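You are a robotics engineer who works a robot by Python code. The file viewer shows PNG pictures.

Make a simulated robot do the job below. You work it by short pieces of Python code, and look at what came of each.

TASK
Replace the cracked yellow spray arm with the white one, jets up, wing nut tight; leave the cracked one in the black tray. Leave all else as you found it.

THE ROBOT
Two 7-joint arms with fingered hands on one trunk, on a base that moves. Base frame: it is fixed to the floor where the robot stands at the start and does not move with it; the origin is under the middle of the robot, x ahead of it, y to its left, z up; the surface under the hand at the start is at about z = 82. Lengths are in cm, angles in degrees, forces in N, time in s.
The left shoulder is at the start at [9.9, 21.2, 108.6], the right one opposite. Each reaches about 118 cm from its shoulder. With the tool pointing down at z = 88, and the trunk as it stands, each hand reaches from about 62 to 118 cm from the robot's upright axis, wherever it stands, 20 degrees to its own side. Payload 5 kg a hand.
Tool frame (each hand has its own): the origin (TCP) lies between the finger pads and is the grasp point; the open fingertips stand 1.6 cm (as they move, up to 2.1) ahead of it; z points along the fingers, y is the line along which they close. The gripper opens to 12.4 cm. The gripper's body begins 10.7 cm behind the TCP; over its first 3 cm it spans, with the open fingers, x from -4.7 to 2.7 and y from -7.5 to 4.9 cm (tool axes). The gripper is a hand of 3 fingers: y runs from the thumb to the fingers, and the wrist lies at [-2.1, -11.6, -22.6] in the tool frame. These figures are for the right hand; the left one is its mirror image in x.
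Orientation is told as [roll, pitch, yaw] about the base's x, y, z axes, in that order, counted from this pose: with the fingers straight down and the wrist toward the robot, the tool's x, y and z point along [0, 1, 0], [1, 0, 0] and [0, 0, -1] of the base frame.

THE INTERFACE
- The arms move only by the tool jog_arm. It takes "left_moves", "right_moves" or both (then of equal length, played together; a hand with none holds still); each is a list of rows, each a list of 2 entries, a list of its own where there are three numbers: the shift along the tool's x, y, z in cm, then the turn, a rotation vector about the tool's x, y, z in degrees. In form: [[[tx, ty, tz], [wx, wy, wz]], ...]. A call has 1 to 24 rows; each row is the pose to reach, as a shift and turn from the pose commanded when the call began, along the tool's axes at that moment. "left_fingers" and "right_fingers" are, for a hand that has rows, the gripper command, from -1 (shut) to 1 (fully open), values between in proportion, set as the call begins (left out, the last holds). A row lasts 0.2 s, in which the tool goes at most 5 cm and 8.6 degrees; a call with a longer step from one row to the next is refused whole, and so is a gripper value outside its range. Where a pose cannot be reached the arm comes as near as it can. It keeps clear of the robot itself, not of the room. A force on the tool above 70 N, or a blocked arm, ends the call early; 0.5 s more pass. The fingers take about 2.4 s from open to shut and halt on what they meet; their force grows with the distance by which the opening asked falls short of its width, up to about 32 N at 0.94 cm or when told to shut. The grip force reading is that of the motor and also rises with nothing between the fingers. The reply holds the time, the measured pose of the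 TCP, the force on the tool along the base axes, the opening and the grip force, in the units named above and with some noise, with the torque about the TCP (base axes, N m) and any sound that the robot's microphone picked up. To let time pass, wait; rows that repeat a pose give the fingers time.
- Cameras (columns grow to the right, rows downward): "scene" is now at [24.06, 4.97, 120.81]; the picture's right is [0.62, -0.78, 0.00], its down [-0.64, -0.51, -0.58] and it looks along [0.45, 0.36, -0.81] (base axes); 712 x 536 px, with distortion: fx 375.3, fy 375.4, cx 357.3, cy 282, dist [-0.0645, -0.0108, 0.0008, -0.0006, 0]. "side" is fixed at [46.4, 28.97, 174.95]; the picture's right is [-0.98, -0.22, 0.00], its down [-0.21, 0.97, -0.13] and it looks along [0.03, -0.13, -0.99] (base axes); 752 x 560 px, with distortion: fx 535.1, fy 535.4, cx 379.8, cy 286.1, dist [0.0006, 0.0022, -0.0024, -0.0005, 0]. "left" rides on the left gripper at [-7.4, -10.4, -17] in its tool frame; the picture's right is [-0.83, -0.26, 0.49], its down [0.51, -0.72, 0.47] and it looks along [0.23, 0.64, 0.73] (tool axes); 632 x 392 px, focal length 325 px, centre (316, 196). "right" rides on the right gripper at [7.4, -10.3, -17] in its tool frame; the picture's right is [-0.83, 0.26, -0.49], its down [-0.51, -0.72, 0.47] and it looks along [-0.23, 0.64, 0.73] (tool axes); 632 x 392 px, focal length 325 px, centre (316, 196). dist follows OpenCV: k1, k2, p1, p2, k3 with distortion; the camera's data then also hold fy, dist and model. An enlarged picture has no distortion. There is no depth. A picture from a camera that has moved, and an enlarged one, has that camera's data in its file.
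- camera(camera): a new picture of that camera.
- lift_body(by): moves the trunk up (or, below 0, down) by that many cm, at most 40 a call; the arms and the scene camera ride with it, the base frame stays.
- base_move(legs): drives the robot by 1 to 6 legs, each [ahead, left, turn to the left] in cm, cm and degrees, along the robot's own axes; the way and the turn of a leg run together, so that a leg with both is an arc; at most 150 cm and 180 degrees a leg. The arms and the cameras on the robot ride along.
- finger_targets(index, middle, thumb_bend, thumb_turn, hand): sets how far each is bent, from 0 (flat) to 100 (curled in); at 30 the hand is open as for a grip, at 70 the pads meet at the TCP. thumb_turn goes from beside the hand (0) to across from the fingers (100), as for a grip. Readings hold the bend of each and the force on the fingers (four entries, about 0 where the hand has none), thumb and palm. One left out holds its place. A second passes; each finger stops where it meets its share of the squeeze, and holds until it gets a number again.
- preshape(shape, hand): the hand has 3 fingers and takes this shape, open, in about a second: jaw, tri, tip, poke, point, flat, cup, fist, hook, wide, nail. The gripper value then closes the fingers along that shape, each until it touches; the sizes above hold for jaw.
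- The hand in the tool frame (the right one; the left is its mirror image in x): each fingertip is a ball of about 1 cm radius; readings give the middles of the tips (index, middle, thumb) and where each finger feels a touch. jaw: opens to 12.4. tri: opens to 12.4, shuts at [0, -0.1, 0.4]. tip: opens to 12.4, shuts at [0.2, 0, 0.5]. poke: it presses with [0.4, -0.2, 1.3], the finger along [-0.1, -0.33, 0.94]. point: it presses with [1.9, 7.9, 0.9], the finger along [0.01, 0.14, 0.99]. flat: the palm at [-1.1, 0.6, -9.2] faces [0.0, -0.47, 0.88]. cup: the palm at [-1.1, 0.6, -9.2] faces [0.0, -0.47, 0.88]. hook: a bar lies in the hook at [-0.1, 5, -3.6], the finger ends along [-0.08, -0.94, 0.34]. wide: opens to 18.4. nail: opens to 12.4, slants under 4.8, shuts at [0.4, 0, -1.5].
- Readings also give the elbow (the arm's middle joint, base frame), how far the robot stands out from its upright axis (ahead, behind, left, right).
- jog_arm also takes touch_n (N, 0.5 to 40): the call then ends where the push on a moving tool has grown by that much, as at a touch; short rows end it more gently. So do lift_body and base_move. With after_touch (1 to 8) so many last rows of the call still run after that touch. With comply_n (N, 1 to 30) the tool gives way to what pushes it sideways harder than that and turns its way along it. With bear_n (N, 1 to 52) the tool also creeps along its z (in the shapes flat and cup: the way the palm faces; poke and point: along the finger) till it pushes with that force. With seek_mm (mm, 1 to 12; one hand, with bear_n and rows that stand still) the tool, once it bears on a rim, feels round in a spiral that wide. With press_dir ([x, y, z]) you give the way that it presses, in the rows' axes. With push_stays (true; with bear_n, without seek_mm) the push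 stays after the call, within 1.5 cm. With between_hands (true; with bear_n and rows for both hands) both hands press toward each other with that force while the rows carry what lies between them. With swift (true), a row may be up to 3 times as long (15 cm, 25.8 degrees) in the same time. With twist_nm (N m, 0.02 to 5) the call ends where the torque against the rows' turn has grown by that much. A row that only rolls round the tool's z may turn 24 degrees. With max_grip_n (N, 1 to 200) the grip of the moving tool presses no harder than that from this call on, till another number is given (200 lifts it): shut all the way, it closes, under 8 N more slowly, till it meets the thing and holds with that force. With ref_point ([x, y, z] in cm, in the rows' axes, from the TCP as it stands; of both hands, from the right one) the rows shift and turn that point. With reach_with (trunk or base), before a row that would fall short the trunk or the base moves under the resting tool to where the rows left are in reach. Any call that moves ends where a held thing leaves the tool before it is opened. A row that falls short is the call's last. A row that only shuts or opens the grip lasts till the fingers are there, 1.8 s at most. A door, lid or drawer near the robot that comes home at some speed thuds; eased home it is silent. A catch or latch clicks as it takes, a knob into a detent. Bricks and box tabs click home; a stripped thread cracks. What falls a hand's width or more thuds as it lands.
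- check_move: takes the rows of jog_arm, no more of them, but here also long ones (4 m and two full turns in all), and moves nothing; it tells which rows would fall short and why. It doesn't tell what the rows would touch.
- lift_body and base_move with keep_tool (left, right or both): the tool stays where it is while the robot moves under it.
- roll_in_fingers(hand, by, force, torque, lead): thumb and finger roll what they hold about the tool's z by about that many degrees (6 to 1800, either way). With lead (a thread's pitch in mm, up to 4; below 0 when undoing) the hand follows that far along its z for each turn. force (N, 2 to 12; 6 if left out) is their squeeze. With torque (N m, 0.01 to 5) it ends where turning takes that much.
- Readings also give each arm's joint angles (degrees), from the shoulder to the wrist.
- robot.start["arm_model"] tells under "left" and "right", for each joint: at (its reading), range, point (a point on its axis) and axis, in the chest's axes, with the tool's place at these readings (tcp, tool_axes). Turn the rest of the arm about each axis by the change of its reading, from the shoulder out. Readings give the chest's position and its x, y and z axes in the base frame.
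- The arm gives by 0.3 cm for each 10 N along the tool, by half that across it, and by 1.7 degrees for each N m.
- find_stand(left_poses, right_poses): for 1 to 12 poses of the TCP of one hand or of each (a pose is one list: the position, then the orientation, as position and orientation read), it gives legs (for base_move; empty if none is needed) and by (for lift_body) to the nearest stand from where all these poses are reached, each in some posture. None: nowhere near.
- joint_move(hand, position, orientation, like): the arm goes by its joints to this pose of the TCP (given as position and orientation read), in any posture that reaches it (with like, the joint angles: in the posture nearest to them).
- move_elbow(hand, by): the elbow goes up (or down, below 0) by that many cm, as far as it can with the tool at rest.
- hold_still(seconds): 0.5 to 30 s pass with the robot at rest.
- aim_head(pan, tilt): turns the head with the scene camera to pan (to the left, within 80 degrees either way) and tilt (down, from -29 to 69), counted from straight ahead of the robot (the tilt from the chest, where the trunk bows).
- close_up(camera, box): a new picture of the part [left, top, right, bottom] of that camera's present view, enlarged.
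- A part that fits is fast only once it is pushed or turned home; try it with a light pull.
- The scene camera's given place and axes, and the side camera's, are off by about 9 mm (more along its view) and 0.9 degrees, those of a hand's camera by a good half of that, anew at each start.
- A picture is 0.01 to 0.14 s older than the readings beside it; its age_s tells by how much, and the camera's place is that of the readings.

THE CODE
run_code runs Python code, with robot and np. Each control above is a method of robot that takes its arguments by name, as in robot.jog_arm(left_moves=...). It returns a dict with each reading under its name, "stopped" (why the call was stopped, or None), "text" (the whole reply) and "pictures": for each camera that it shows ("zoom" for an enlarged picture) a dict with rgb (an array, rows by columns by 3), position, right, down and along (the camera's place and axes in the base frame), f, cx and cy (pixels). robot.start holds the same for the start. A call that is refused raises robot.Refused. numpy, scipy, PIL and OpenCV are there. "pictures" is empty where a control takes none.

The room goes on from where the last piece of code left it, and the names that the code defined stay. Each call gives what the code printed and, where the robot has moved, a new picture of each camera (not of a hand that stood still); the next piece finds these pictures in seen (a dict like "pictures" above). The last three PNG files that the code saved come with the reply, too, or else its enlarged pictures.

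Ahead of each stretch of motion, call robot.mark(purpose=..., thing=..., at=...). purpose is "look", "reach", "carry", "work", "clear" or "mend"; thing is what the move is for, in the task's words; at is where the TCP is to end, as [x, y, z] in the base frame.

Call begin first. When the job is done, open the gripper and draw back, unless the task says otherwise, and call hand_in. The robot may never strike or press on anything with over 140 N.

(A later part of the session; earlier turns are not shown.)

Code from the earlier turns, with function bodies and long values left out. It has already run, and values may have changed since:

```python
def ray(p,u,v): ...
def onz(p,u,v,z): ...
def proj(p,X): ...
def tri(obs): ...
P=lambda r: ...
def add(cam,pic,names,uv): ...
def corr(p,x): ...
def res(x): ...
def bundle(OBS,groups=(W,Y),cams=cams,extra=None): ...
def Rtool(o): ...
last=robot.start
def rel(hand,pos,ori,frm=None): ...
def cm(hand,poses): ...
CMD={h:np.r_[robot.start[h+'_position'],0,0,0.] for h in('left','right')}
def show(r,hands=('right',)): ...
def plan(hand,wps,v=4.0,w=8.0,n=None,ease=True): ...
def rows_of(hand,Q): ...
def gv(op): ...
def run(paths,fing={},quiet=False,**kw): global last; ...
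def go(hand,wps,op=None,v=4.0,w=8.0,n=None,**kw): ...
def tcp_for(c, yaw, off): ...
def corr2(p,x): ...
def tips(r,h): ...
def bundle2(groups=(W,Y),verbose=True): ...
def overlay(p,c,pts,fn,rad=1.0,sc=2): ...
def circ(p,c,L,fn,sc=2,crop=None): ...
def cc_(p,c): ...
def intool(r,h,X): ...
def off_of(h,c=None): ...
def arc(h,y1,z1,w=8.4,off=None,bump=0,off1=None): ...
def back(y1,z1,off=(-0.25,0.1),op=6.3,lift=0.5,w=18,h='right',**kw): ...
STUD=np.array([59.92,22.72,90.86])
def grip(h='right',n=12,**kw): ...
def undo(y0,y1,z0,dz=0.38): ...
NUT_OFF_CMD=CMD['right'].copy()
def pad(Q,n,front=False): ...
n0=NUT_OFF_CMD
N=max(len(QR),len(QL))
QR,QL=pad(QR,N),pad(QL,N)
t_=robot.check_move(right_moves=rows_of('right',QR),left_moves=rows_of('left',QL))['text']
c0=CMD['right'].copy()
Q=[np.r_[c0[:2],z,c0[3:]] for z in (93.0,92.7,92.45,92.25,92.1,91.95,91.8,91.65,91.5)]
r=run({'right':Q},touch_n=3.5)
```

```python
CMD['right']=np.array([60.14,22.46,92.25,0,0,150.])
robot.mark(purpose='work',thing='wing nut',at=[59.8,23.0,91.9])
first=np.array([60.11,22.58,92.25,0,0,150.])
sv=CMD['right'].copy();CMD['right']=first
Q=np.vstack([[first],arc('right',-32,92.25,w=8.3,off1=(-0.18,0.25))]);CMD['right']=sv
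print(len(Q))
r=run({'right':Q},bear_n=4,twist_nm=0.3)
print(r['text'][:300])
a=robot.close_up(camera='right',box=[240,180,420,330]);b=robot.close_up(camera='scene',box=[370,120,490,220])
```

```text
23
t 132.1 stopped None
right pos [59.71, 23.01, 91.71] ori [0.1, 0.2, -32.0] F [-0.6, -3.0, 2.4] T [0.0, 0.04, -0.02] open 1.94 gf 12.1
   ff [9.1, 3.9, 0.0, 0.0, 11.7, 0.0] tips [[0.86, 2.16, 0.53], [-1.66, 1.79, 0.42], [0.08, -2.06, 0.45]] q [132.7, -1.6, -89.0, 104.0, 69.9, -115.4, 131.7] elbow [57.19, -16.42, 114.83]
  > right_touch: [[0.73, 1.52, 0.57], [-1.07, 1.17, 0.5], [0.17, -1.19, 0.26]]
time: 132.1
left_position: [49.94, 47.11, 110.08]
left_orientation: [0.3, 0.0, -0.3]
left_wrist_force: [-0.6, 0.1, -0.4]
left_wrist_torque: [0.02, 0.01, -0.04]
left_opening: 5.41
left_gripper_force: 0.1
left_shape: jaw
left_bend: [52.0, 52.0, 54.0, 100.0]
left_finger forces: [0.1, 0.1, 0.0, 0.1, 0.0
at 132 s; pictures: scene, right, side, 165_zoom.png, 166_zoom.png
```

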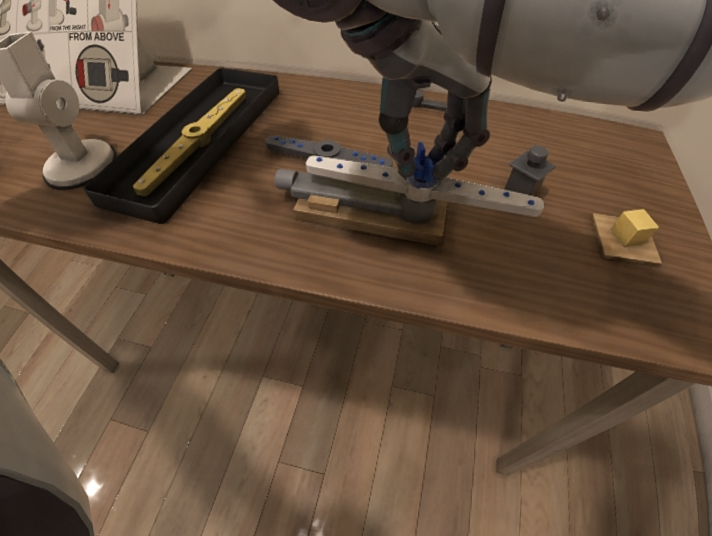

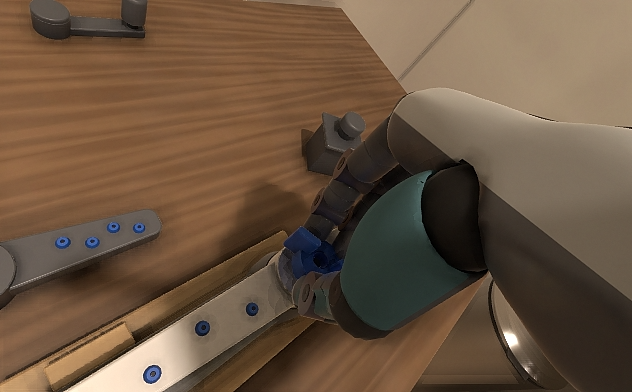

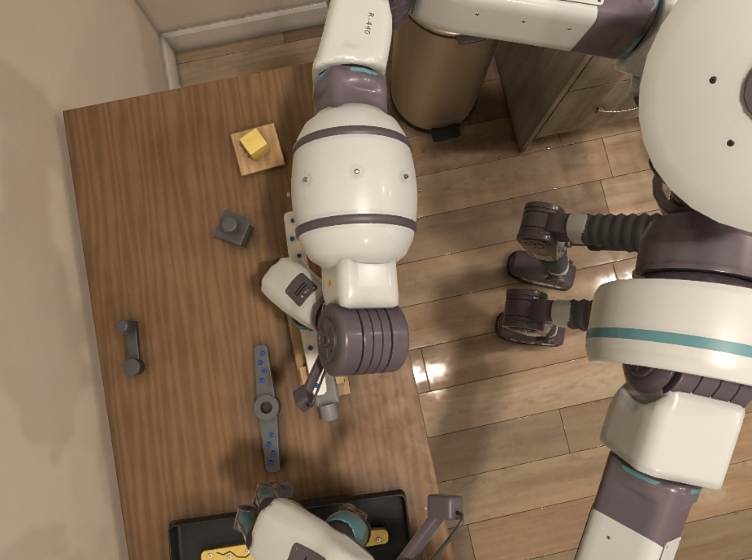

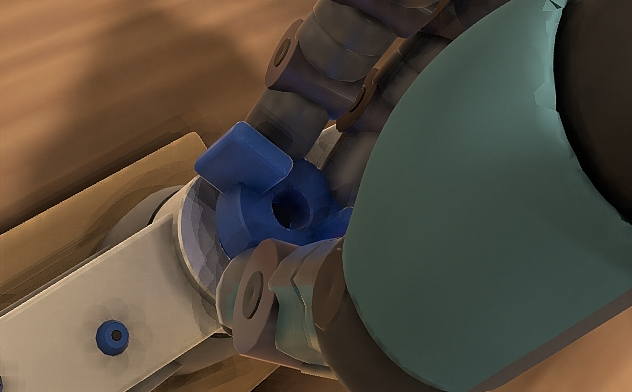

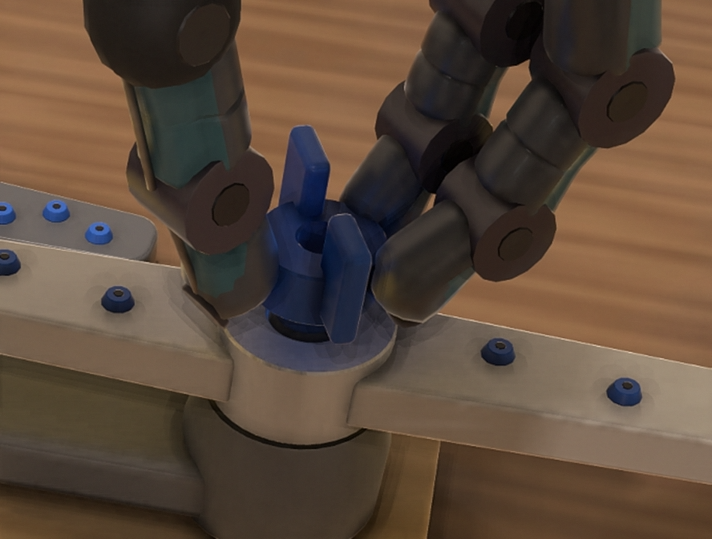

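```python
CMD['right'][2]=91.62
robot.mark(purpose='work',thing='wing nut',at=[59.7,23.0,91.9])
q=CMD['right'].copy();q[2]+=0.4
r=run({'right':[q,q,q]})
```

```text
t 132.8 stopped None
right pos [59.72, 22.97, 91.79] ori [0.2, 0.3, -32.1] F [-1.8, -2.5, -4.1] T [0.01, 0.01, 0.01] open 1.92 gf 12.0
   ff [7.8, 3.2, 0.0, 0.1, 11.0, 0.0] tips [[0.86, 2.16, 0.53], [-1.58, 1.86, 0.48], [0.08, -2.06, 0.45]] q [134.0, -1.6, -90.3, 103.9, 71.4, -113.8, 132.3] elbow [57.06, -16.38, 115.8]
  > left_mean force: [-0.09, -0.28, 0.22]
  > right_mean force: [-2.11, -3.13, -4.06]
  > right_touch: [[0.84, 1.5, 0.51], [-1.04, 1.18, 0.55], [0.14, -1.18, 0.44]]
at 133 s; pictures: scene, side
```

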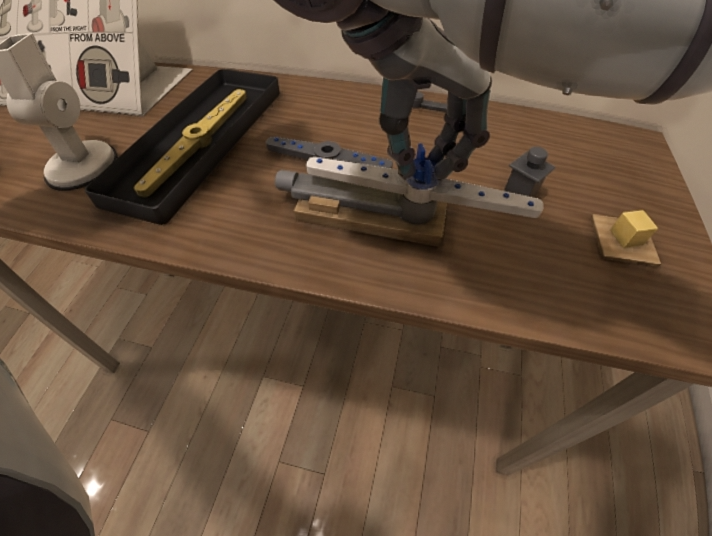

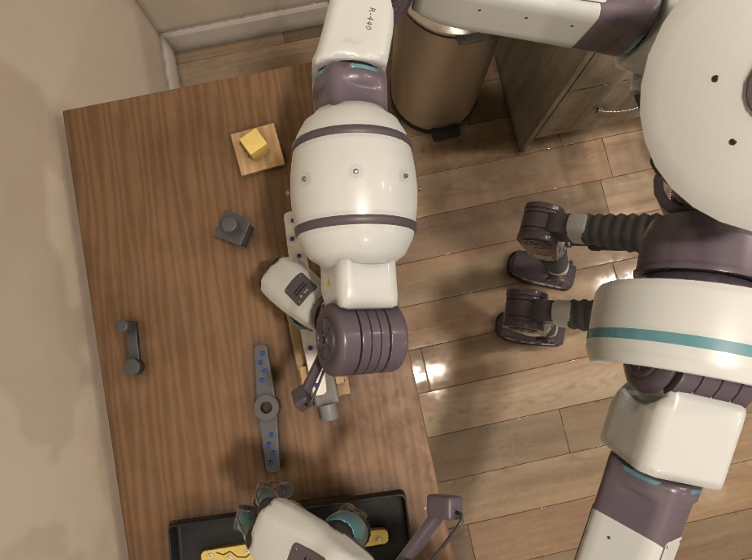

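```python
def doup(y0,y1,z0,dz=-0.2,twist=0.3,gn=12,lift=0.25,w=8.5):
    robot.mark(purpose='reach',thing='wing nut',at=[60.0,22.6,z0])
    r=back(y0,z0,off=(-0.05,0.22),lift=lift,quiet=True)
    print('open',r['right_position'],CMD['right'],r['right_wrist_force'])
    if r['stopped']:show(r);return r
    dzm=r['right_position'][2]-z0
    robot.mark(purpose='work',thing='wing nut',at=[59.8,22.9,z0+dz])
    r=grip(n=gn,quiet=True);print('grip',r['right_position'],r['right_opening'],r['right_gripper_force'],r['right_fingertips'],r.get('right_touch'))
    if not(r['right_gripper_force']>4 and 1.6<r['right_opening']<2.8):show(r);return r
    Q=arc('right',y1,z0+dz,w=w,off1=(-0.1,0.28))
    r=run({'right':Q},twist_nm=twist)
    global b,a
    b=robot.close_up(camera='scene',box=[370,120,490,220]);a=robot.close_up(camera='right',box=[240,180,420,330])
    return r
r=doup(148,-32,91.78)
```

```text
open [60.01, 22.57, 91.73] [ 60.08  22.56  91.78   0.     0.   148.  ] [-0.1, -0.2, -1.0]
grip [59.98, 22.75, 91.74] 1.95 9.7 [[0.78, 2.12, 0.53], [-1.47, 1.73, 0.53], [-0.07, -2.24, 0.3]] [[0.69, 1.39, 0.57], [-1.05, 1.09, 0.5], [0.19, -1.37, 0.26]]
t 145.8 stopped None
right pos [59.72, 22.97, 91.58] ori [0.3, -0.1, -32.2] F [4.7, -0.7, 1.4] T [0.01, -0.08, 0.04] open 2.02 gf 12.1
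   ff [8.3, 5.7, 0.0, 0.0, 8.8, 0.0] tips [[0.78, 2.12, 0.53], [-1.58, 1.67, 0.51], [0.06, -2.14, 0.28]] q [142.4, -2.3, -98.0, 104.0, 78.4, -104.7, 135.2] elbow [55.51, -15.98, 122.23]
  > right_touch: [[0.7, 1.34, 0.48], [-1.17, 1.14, 0.55], [0.23, -1.32, 0.26]]
at 146 s; pictures: scene, side, 173_zoom.png, 174_zoom.png
```

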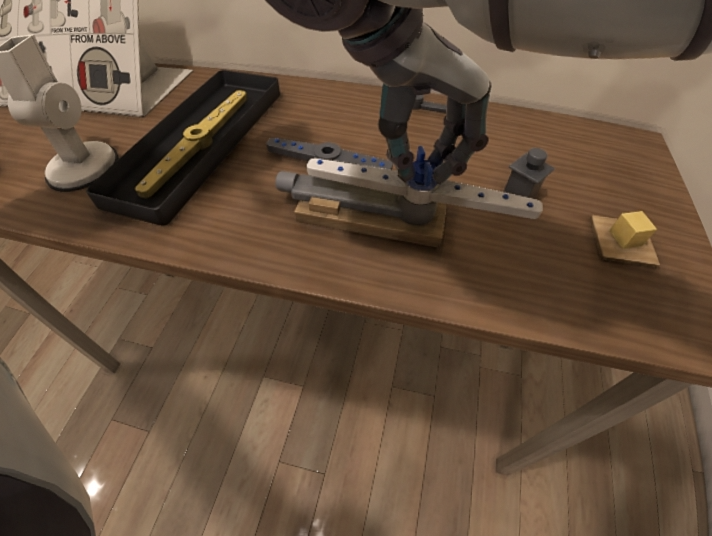

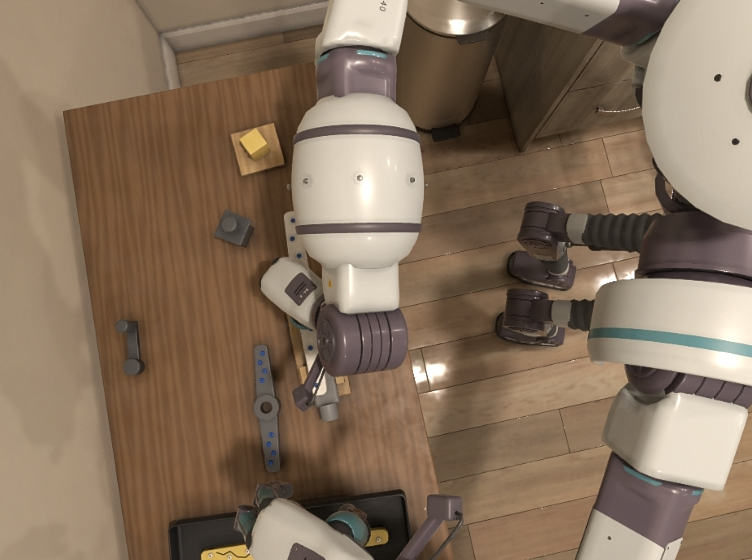

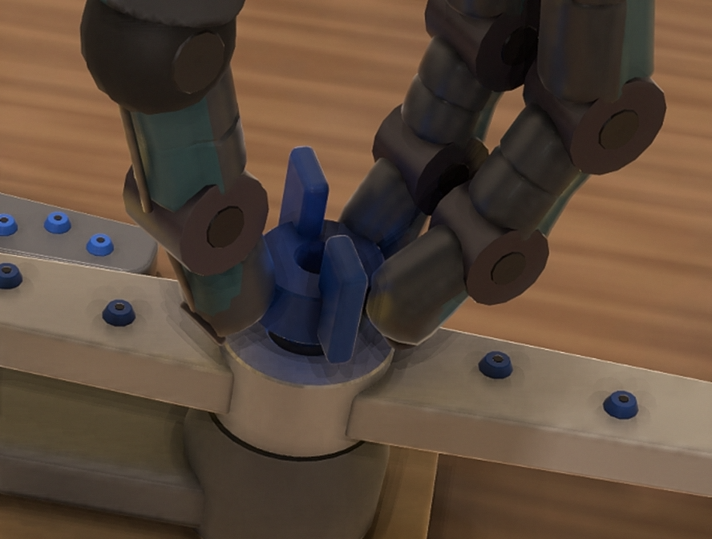

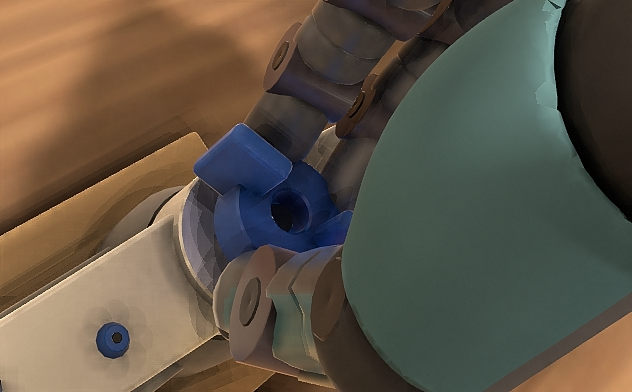

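```python
r=doup(146,-33,91.62)
```

```text
open [60.06, 22.56, 91.5] [ 60.07  22.56  91.62   0.     0.   146.  ] [0.4, -1.3, 0.5]
grip [59.9, 22.64, 91.65] 2.08 12.8 [[0.81, 2.11, 0.45], [-1.59, 1.75, 0.6], [0.0, -2.19, 0.3]] [[0.66, 1.46, 0.48], [-1.18, 1.16, 0.48], [0.08, -1.32, 0.33]]
t 158.6 stopped None
right pos [59.8, 23.06, 91.44] ori [0.3, 0.1, -33.1] F [3.2, -0.4, 0.1] T [-0.03, -0.04, 0.05] open 1.97 gf 12.4
   ff [8.8, 4.4, 0.0, 0.1, 9.3, 0.1] tips [[0.81, 2.11, 0.45], [-1.59, 1.75, 0.6], [0.02, -2.11, 0.3]] q [142.7, -2.5, -98.1, 103.7, 79.0, -104.7, 135.9] elbow [55.2, -15.51, 122.69]
  > right_touch: [[0.55, 1.37, 0.47], [-1.18, 1.07, 0.47], [0.07, -1.33, 0.33]]
at 159 s; pictures: scene, side, 179_zoom.png, 180_zoom.png
```

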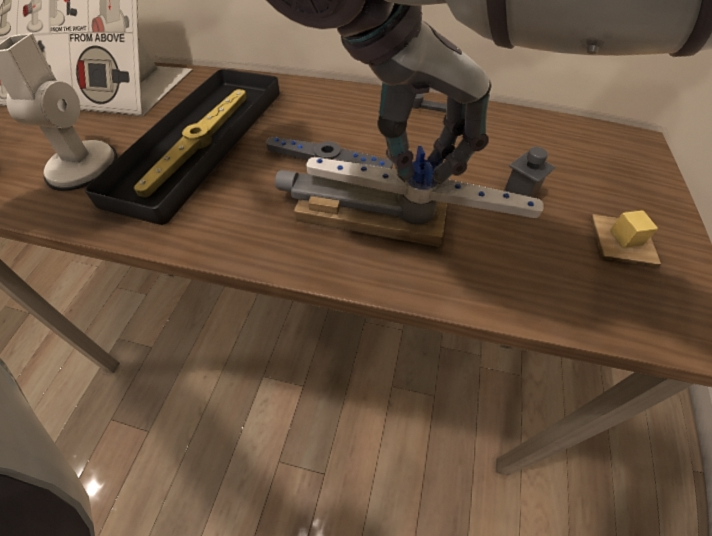

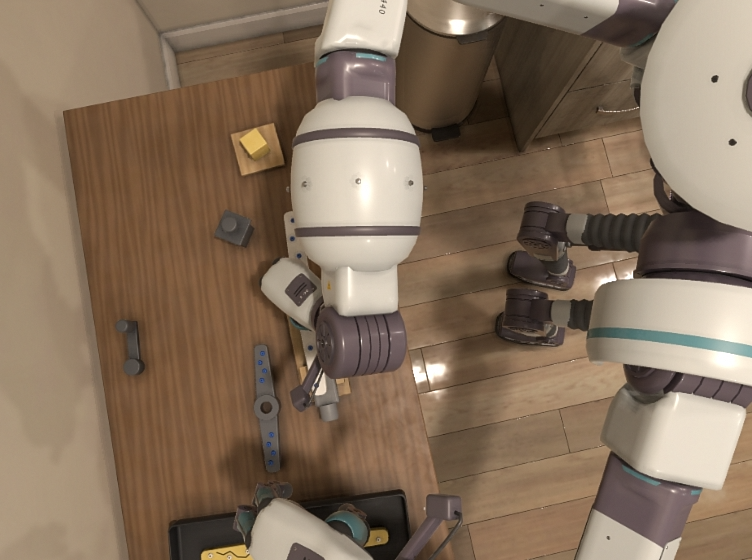

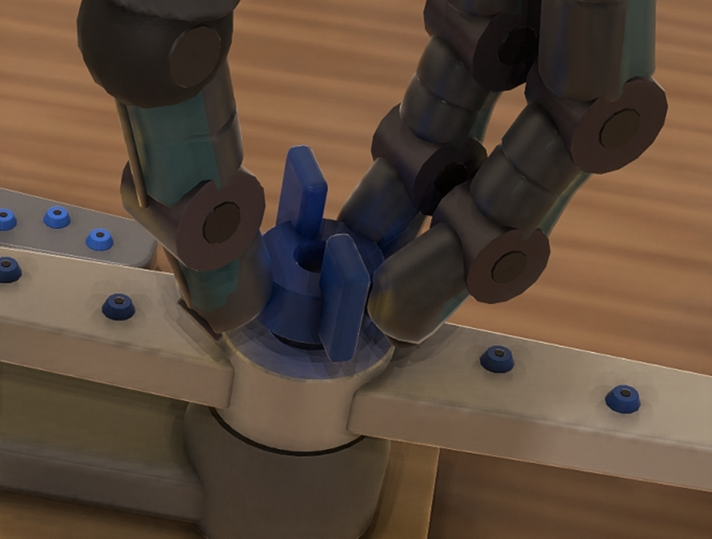

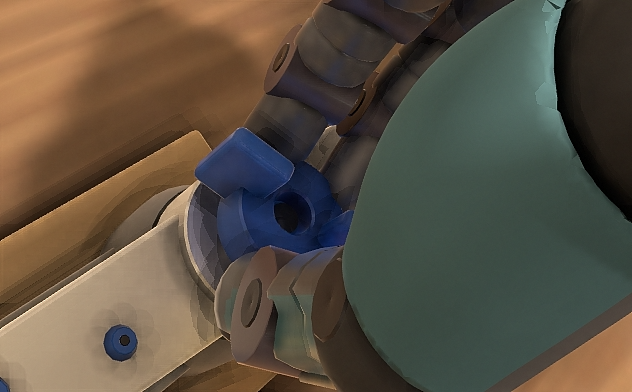

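```python
r=doup(146,-33,91.47,lift=0.3)
```

```text
open [59.98, 22.66, 91.44] [ 60.07  22.56  91.47   0.     0.   146.  ] [-0.6, 0.0, 0.3]
grip [59.95, 22.68, 91.43] 2.13 8.0 [[0.89, 2.1, 0.48], [-1.5, 1.8, 0.52], [0.01, -2.27, 0.25]] [[0.73, 1.39, 0.51], [-1.15, 1.11, 0.5], [0.06, -1.29, 0.3]]
t 171.0 stopped None
right pos [59.76, 23.01, 91.43] ori [0.4, 0.0, -33.2] F [3.5, -2.0, 1.8] T [0.02, -0.06, 0.05] open 1.87 gf 12.3
   ff [8.8, 5.8, 0.1, 0.0, 9.9, 0.0] tips [[0.85, 2.12, 0.53], [-1.5, 1.8, 0.52], [0.12, -2.15, 0.34]] q [142.4, -2.5, -98.4, 103.8, 78.8, -104.5, 136.4] elbow [55.54, -15.59, 122.51]
  > right_touch: [[0.76, 1.37, 0.51], [-1.26, 1.08, 0.46], [0.09, -1.32, 0.31]]
at 171 s; pictures: scene, side, 185_zoom.png, 186_zoom.png
```

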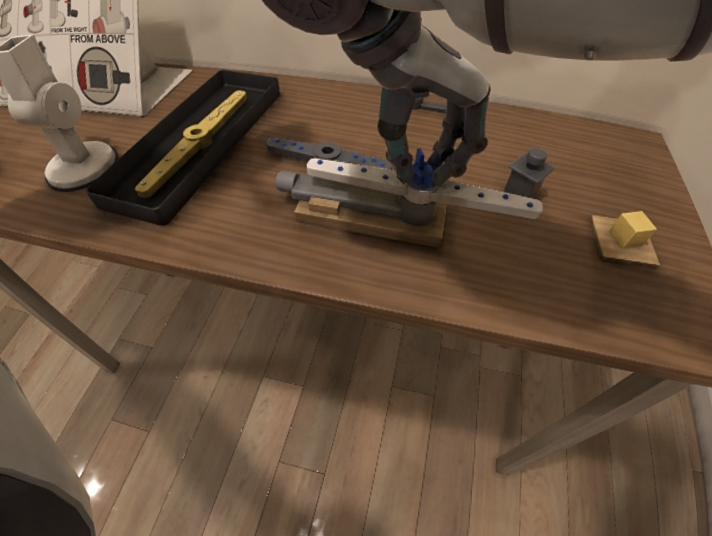

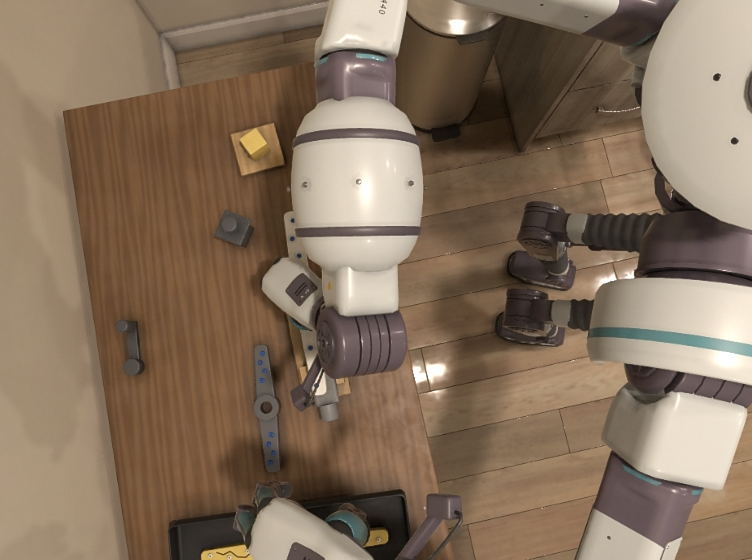

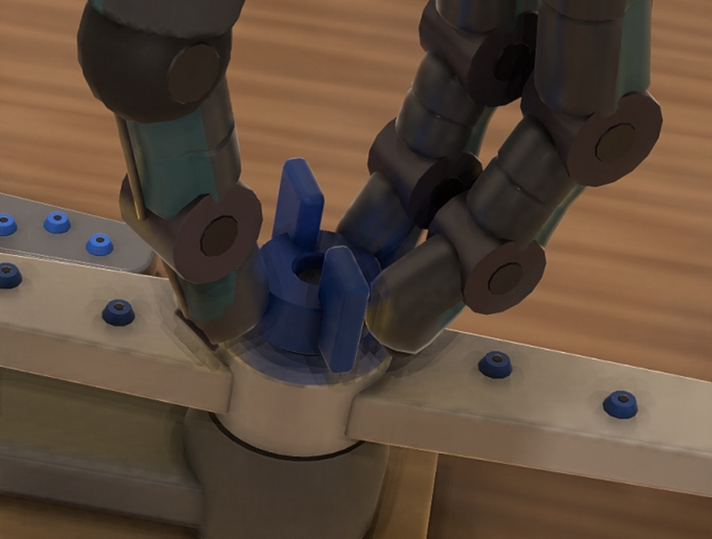

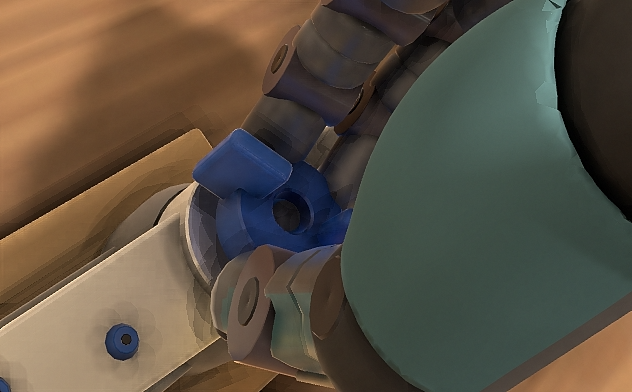

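```python
r=doup(148,-33,91.30,dz=-0.15,lift=0.4)
```

```text
open [59.95, 22.67, 91.23] [ 60.08  22.56  91.3    0.     0.   148.  ] [-0.1, -0.2, 0.6]
grip [59.95, 22.56, 91.18] 2.06 12.5 [[0.87, 1.95, 0.5], [-1.59, 1.8, 0.5], [0.0, -2.14, 0.28]] [[0.62, 1.3, 0.53], [-1.18, 1.06, 0.5], [0.16, -1.41, 0.33]]
t 183.6 stopped None
right pos [59.82, 22.94, 91.06] ori [0.1, 0.2, -32.9] F [4.1, -2.0, 0.6] T [-0.04, -0.07, 0.02] open 1.98 gf 12.3
   ff [8.9, 5.1, 0.1, 0.0, 9.1, 0.0] tips [[0.86, 2.1, 0.42], [-1.59, 1.8, 0.5], [0.0, -2.06, 0.31]] q [142.3, -2.5, -98.5, 103.8, 78.8, -104.4, 136.0] elbow [55.76, -15.76, 122.42]
  > right_touch: [[0.66, 1.39, 0.46], [-1.16, 1.15, 0.53], [0.22, -1.26, 0.37]]
at 184 s; pictures: scene, side, 191_zoom.png, 192_zoom.png
```

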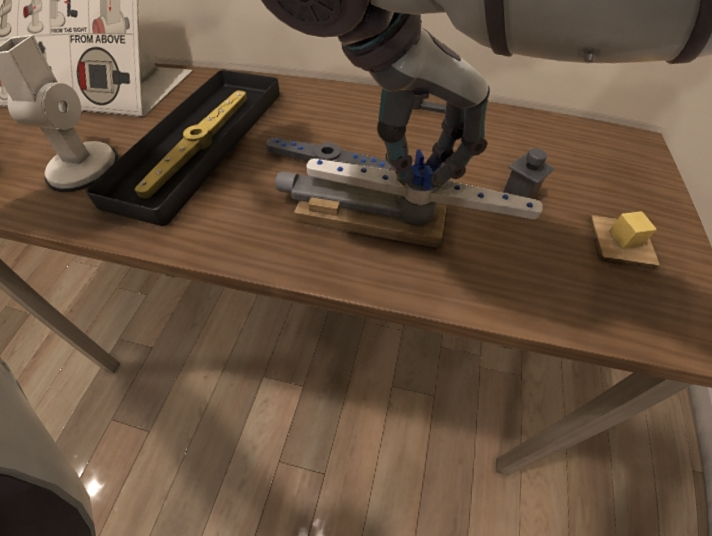

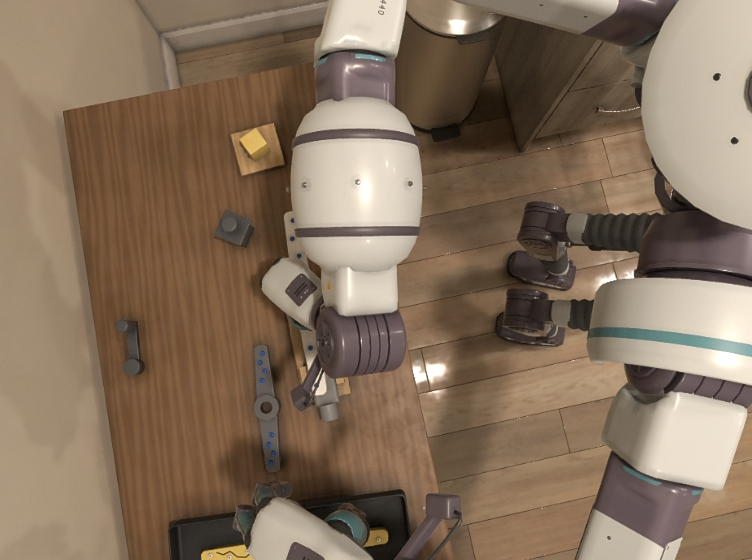

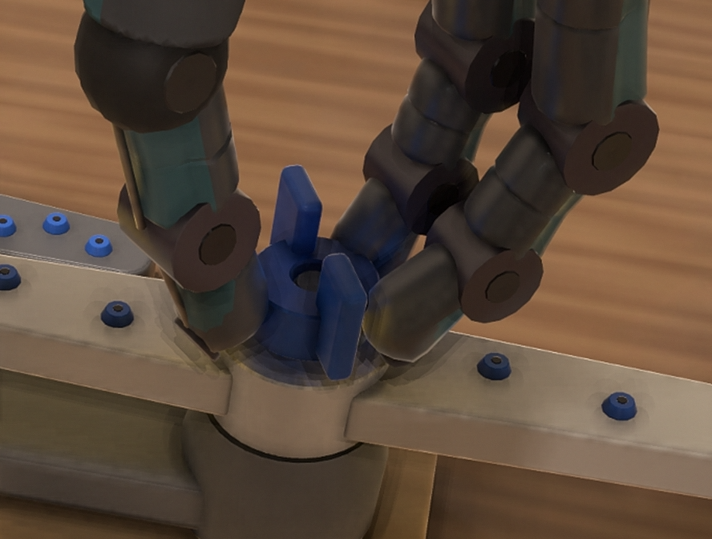

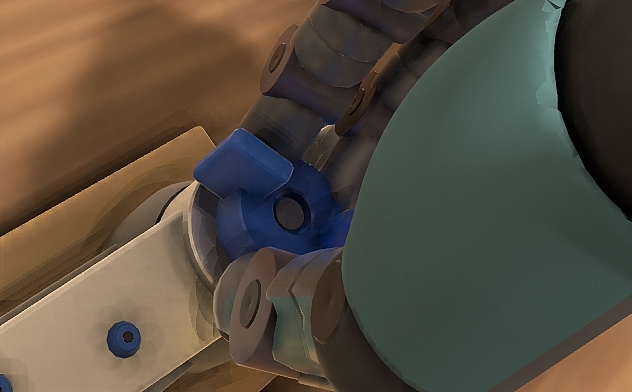

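```python
robot.mark(purpose='reach',thing='wing nut',at=[60.0,22.6,91.22])
r=back(148,91.24,off=(-0.08,0.22),lift=0.45,quiet=True);print(r['right_position'])
robot.mark(purpose='work',thing='wing nut',at=[59.7,22.9,91.12])
r=grip(n=22,quiet=True);print('grip',r['right_position'],r['right_opening'],r['right_gripper_force'],r['right_fingertips'],r.get('right_touch'))
ys=np.r_[148-8.4*np.arange(1,9),80.8-5*np.arange(1,17)]
Q=[]
for y in ys:
    s_=(148-y)/181;t=tcp_for(STUD,y,(-0.08-0.07*s_,0.22+0.04*s_));Q.append([t[0],t[1],91.24-0.16*s_,0,0,y])
if 1.5<r['right_opening']<2.8:
    r=run({'right':np.array(Q)},twist_nm=0.35)
b=robot.close_up(camera='scene',box=[370,120,490,220]);a=robot.close_up(camera='right',box=[240,180,420,330]);c=robot.close_up(camera='left',box=[490,70,632,190])
```

```text
[59.88, 22.68, 91.2]
grip [59.97, 22.57, 91.17] 2.15 15.5 [[0.77, 2.15, 0.52], [-1.52, 1.81, 0.53], [-0.03, -2.02, 0.27]] [[0.69, 1.42, 0.55], [-1.2, 1.12, 0.52], [0.09, -1.31, 0.35]]
t 197.3 stopped None
right pos [59.66, 22.91, 91.13] ori [0.3, 0.1, 0.7] F [2.5, 2.1, 0.6] T [0.01, -0.05, 0.03] open 2.02 gf 22.2
   ff [15.4, 6.8, 0.0, 0.1, 18.9, 0.1] tips [[0.91, 2.1, 0.48], [-1.52, 1.81, 0.53], [0.09, -2.05, 0.29]] q [145.7, 4.9, -101.4, 113.1, 68.9, -84.8, 110.5] elbow [55.19, -21.72, 124.84]
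  > right_touch: [[0.71, 1.43, 0.51], [-1.17, 1.27, 0.53], [0.12, -1.3, 0.31]]
at 197 s; pictures: scene, right, side, 197_zoom.png, 198_zoom.png, 199_zoom.png
```

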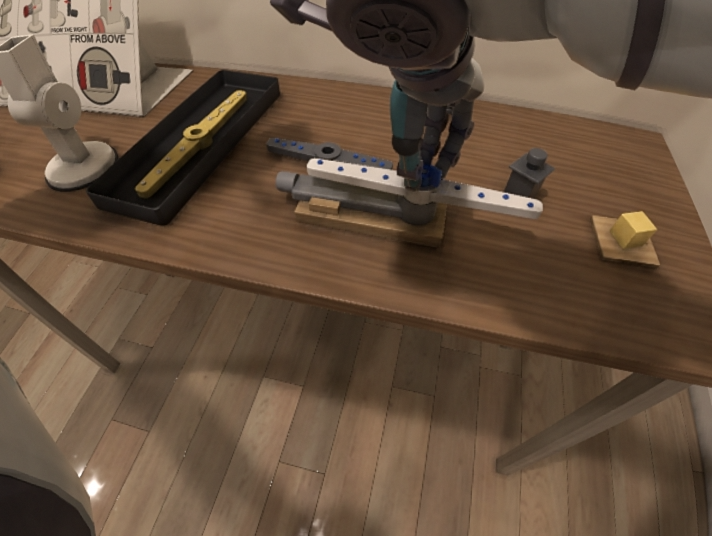

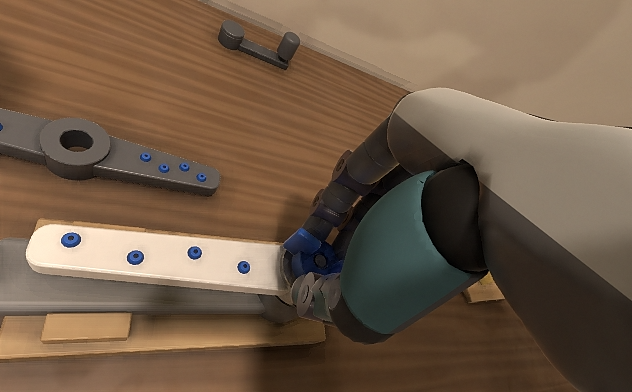

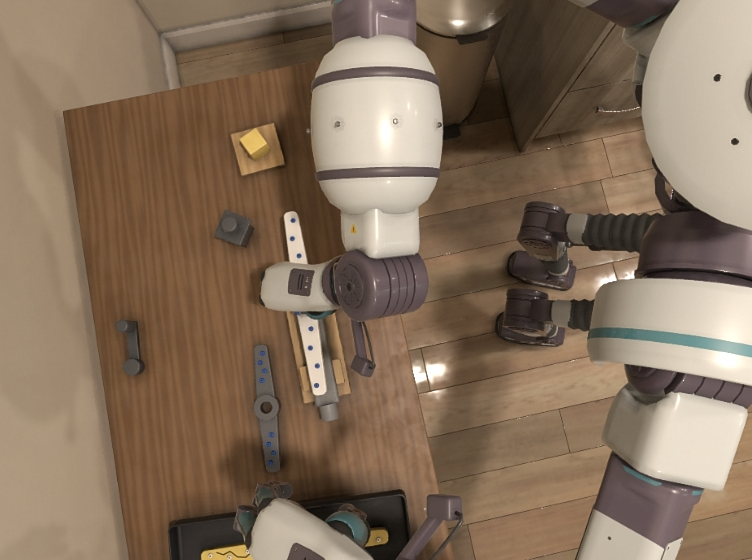

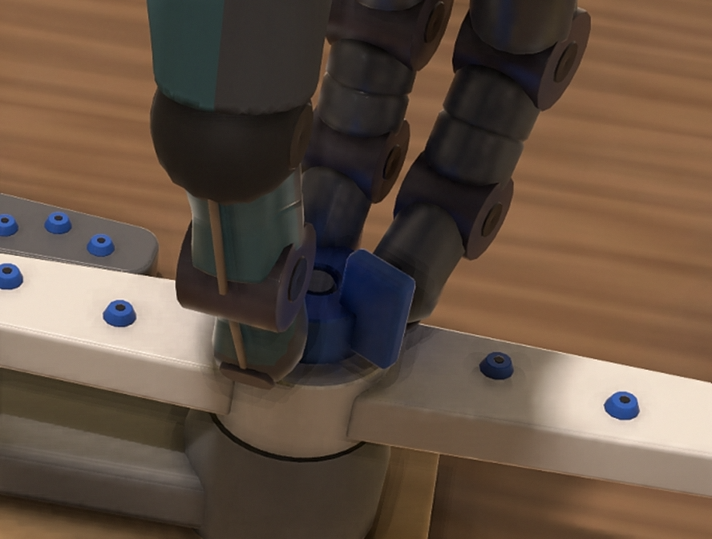

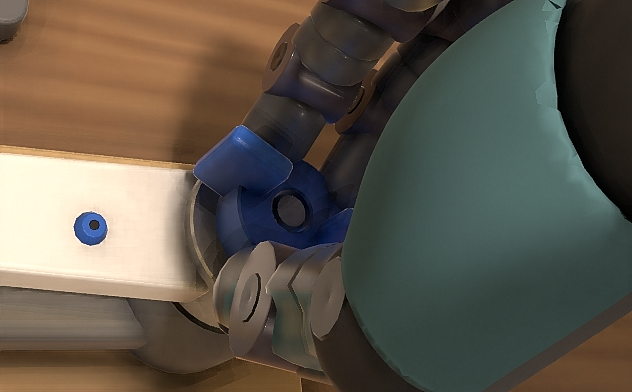

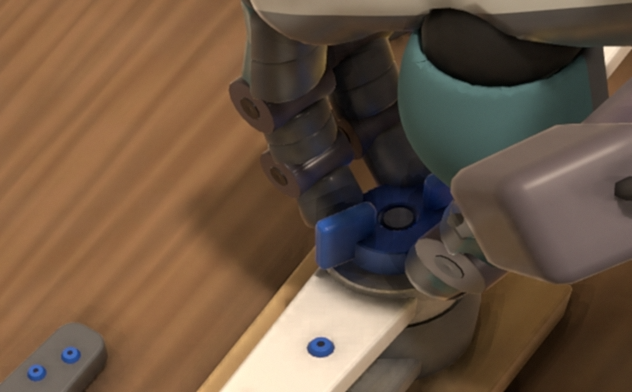

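```python
Q=arc('right',-60,91.05,w=4.0,off1=(-0.12,0.2))
t_=robot.check_move(right_moves=rows_of('right',Q))['text'];print(t_)
robot.mark(purpose='work',thing='wing nut',at=[59.8,23.0,91.05])
if 'every row' in t_:r=run({'right':Q},twist_nm=0.35)
b=robot.close_up(camera='scene',box=[370,120,490,220]);a=robot.close_up(camera='right',box=[240,180,420,330])
```

```text
every row is in reach
right fingertips at the last pose, as now bent (base frame): [[61.6, 21.7, 90.5], [59.4, 20.7, 90.5], [58.9, 24.8, 90.7]]
t 201.6 stopped None
right pos [59.92, 23.12, 90.95] ori [0.3, 0.0, -59.4] F [7.4, 5.0, 0.8] T [0.01, -0.03, 0.3] open 1.84 gf 22.0
   ff [18.7, 8.9, 0.0, 0.1, 17.7, 0.0] tips [[1.02, 1.83, 0.37], [-1.63, 1.93, 0.53], [-0.16, -2.0, 0.2]] q [141.3, -7.4, -99.0, 93.9, 90.5, -112.6, 156.6] elbow [55.17, -11.4, 121.85]
  > right_touch: [[0.61, 1.34, 0.35], [-1.05, 1.48, 0.58], [-0.23, -1.21, 0.26]]
at 202 s; pictures: scene, right, side, 203_zoom.png, 204_zoom.png
```

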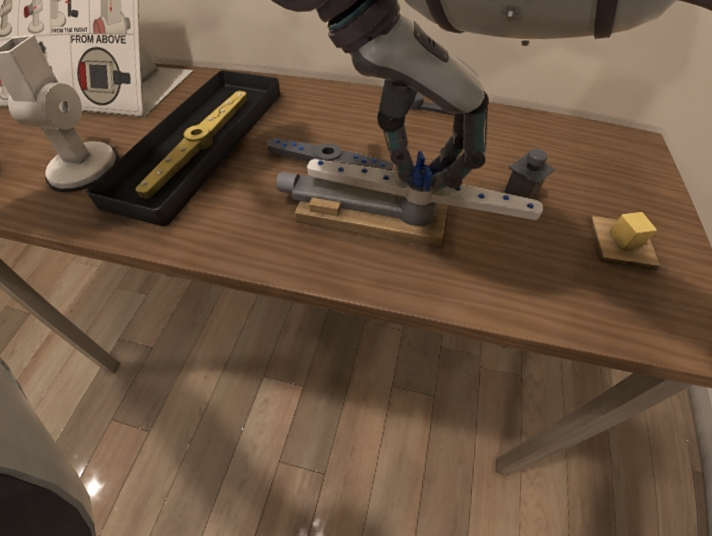

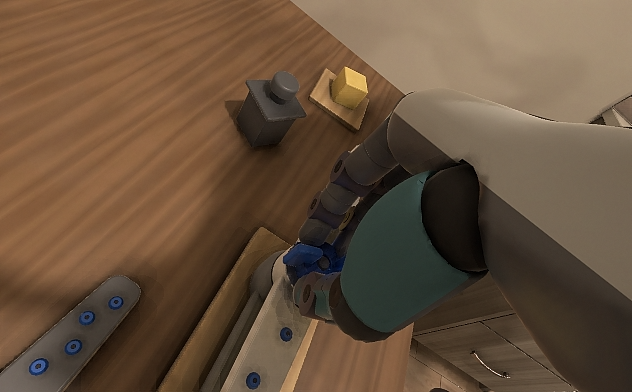

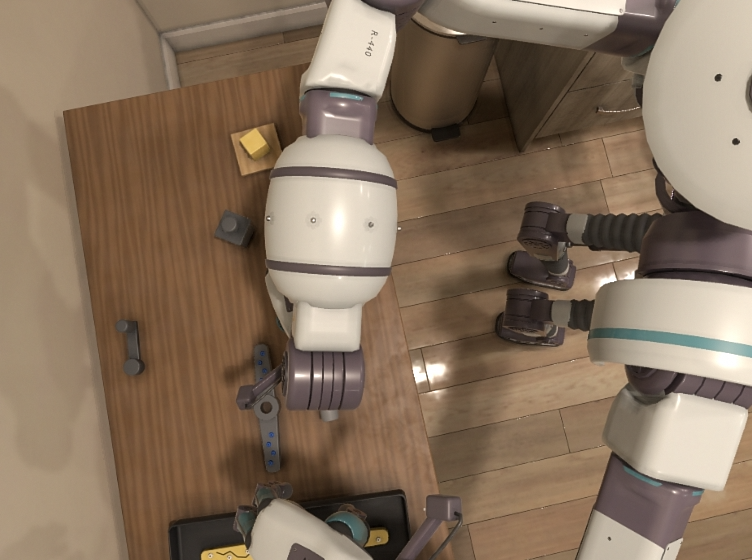

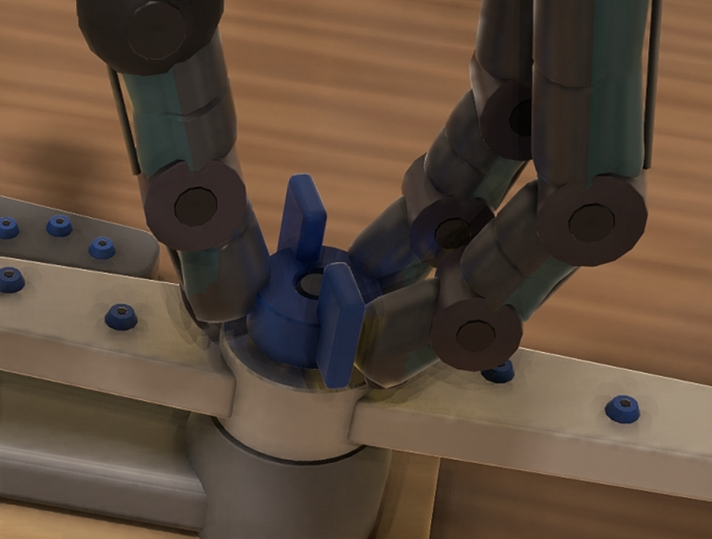

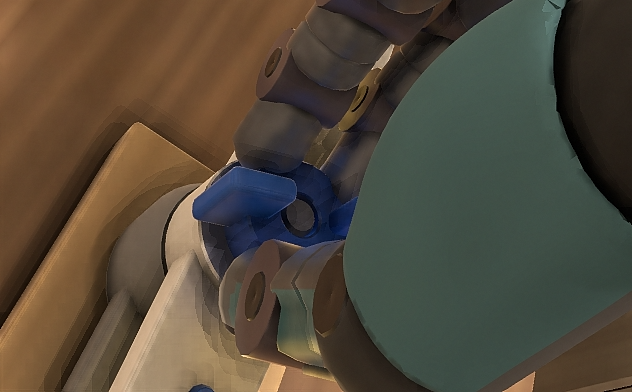

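```python
B_before=P(b);A_before=P(a);r_before=last
Q=arc('right',-72,91.07,w=1.5)
t_=robot.check_move(right_moves=rows_of('right',Q))['text'];print(t_)
robot.mark(purpose='work',thing='wing nut',at=[59.8,23.0,91.05])
if 'every row' in t_:r=run({'right':Q},twist_nm=0.15)
b=robot.close_up(camera='scene',box=[370,120,490,220]);a=robot.close_up(camera='right',box=[240,180,420,330])
```

```text
every row is in reach
right fingertips at the last pose, as now bent (base frame): [[61.4, 21.6, 90.6], [58.9, 20.7, 90.5], [59.2, 24.9, 90.7]]
t 203.8 stopped None
right pos [60.12, 23.11, 90.99] ori [0.3, -0.1, -71.5] F [9.3, 4.9, 1.4] T [-0.08, 0.0, 0.46] open 1.83 gf 22.1
   ff [21.2, 10.3, 0.0, 0.0, 19.4, 0.1] tips [[0.97, 1.69, 0.4], [-1.63, 1.93, 0.53], [-0.03, -2.07, 0.39]] q [140.7, -8.8, -98.8, 89.3, 96.3, -115.6, 165.9] elbow [55.06, -10.11, 120.65]
  > right_touch: [[0.52, 1.19, 0.41], [-1.0, 1.39, 0.69], [0.05, -1.17, 0.35]]
at 204 s; pictures: scene, right, side, 208_zoom.png, 209_zoom.png
```

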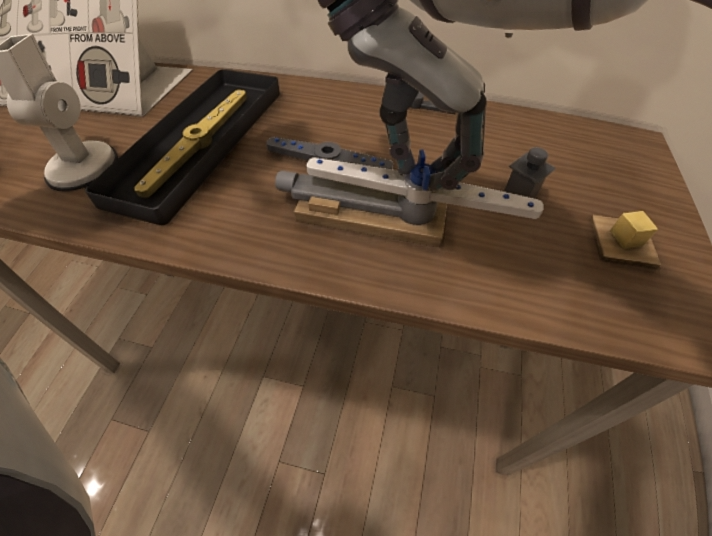

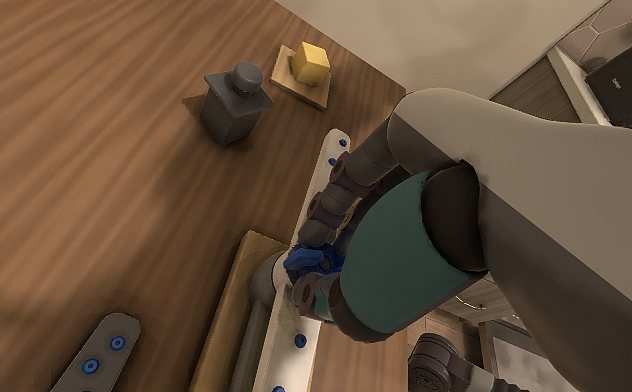

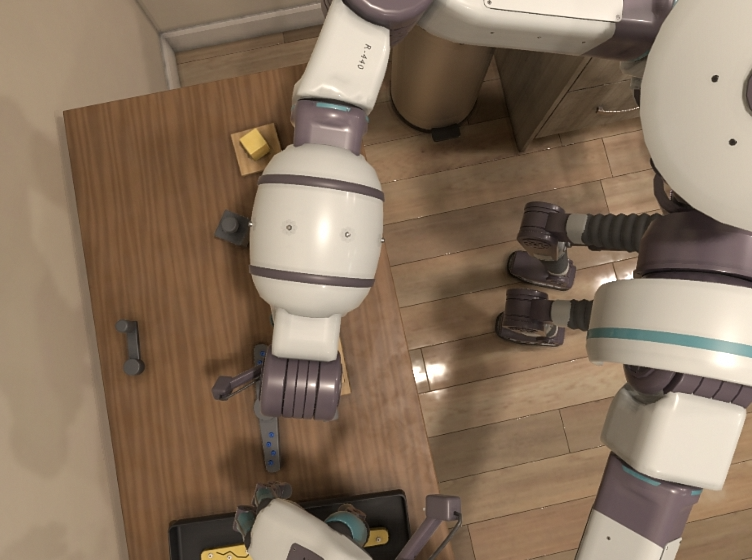

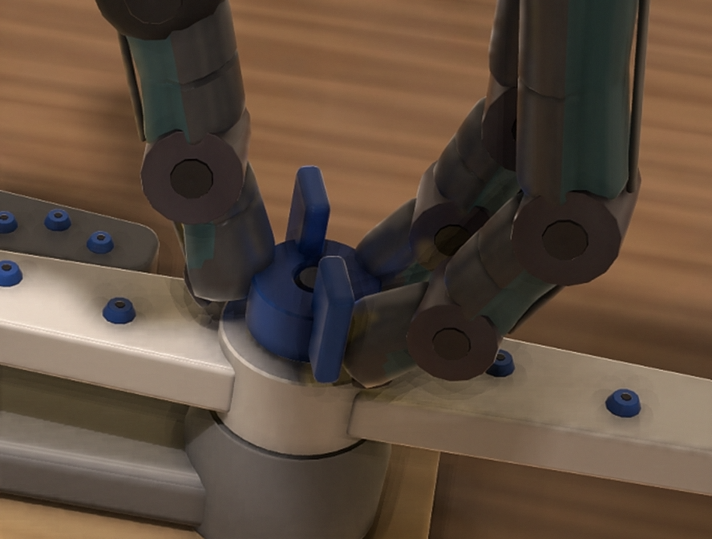

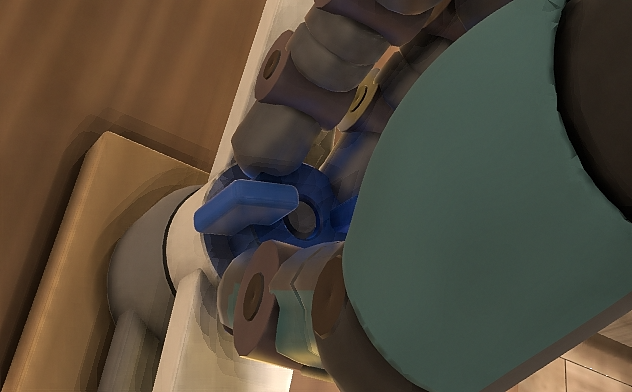

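```python
c0=CMD['right'].copy()
robot.mark(purpose='clear',thing='wing nut',at=[64,0,108])
tx=Rtool([0,0,c0[5]])[:,0]
p1=c0.copy();p1[:3]+=0.15*tx;p1[5]+=2
p2=c0.copy();p2[:3]+=0.3*tx+[0,0,.2];p2[5]+=7
p3=p2.copy();p3[2]+=0.7;p3[5]+=3
sv=CMD['right'].copy();CMD['right']=p3
Q=plan('right',[[p3[0],p3[1],95.5,0,0,-58],[61,17,101.5,0,0,-38],[64,0,108,0,0,0]],v=3.8,w=7.5);CMD['right']=sv
Q=np.vstack([[c0,c0,p1,p2,p3],Q])
t_=robot.check_move(right_moves=rows_of('right',Q))['text'];print(len(Q),t_)
if 'every row' in t_:r=run({'right':Q},{'right':gv(7.5)})
b=robot.close_up(camera='scene',box=[360,130,500,235]);c=robot.close_up(camera='left',box=[490,90,632,200]);d=robot.close_up(camera='scene',box=[60,40,320,235])
```

```text
15 every row is in reach
right fingertips at the last pose, as now bent (base frame): [[65.6, 1.1, 107.5], [65.8, -1.5, 107.4], [61.9, 0.1, 107.6]]
t 209.7 stopped None
right pos [63.94, 0.02, 107.92] ori [0.0, -0.1, 0.0] F [0.0, 0.1, 0.2] T [0.0, -0.01, 0.02] open 7.35 gf 0.1
   ff [0.0, 0.1, 0.0, 0.0, 0.1, 0.0] tips [[0.96, 4.64, 0.54], [-1.51, 4.65, 0.53], [0.0, -4.79, 0.38]] q [150.7, 35.3, -88.5, 121.8, 78.7, -90.7, 86.3] elbow [47.04, -45.59, 126.8]
at 210 s; pictures: scene, right, side, 213_zoom.png, 214_zoom.png, 215_zoom.png
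```

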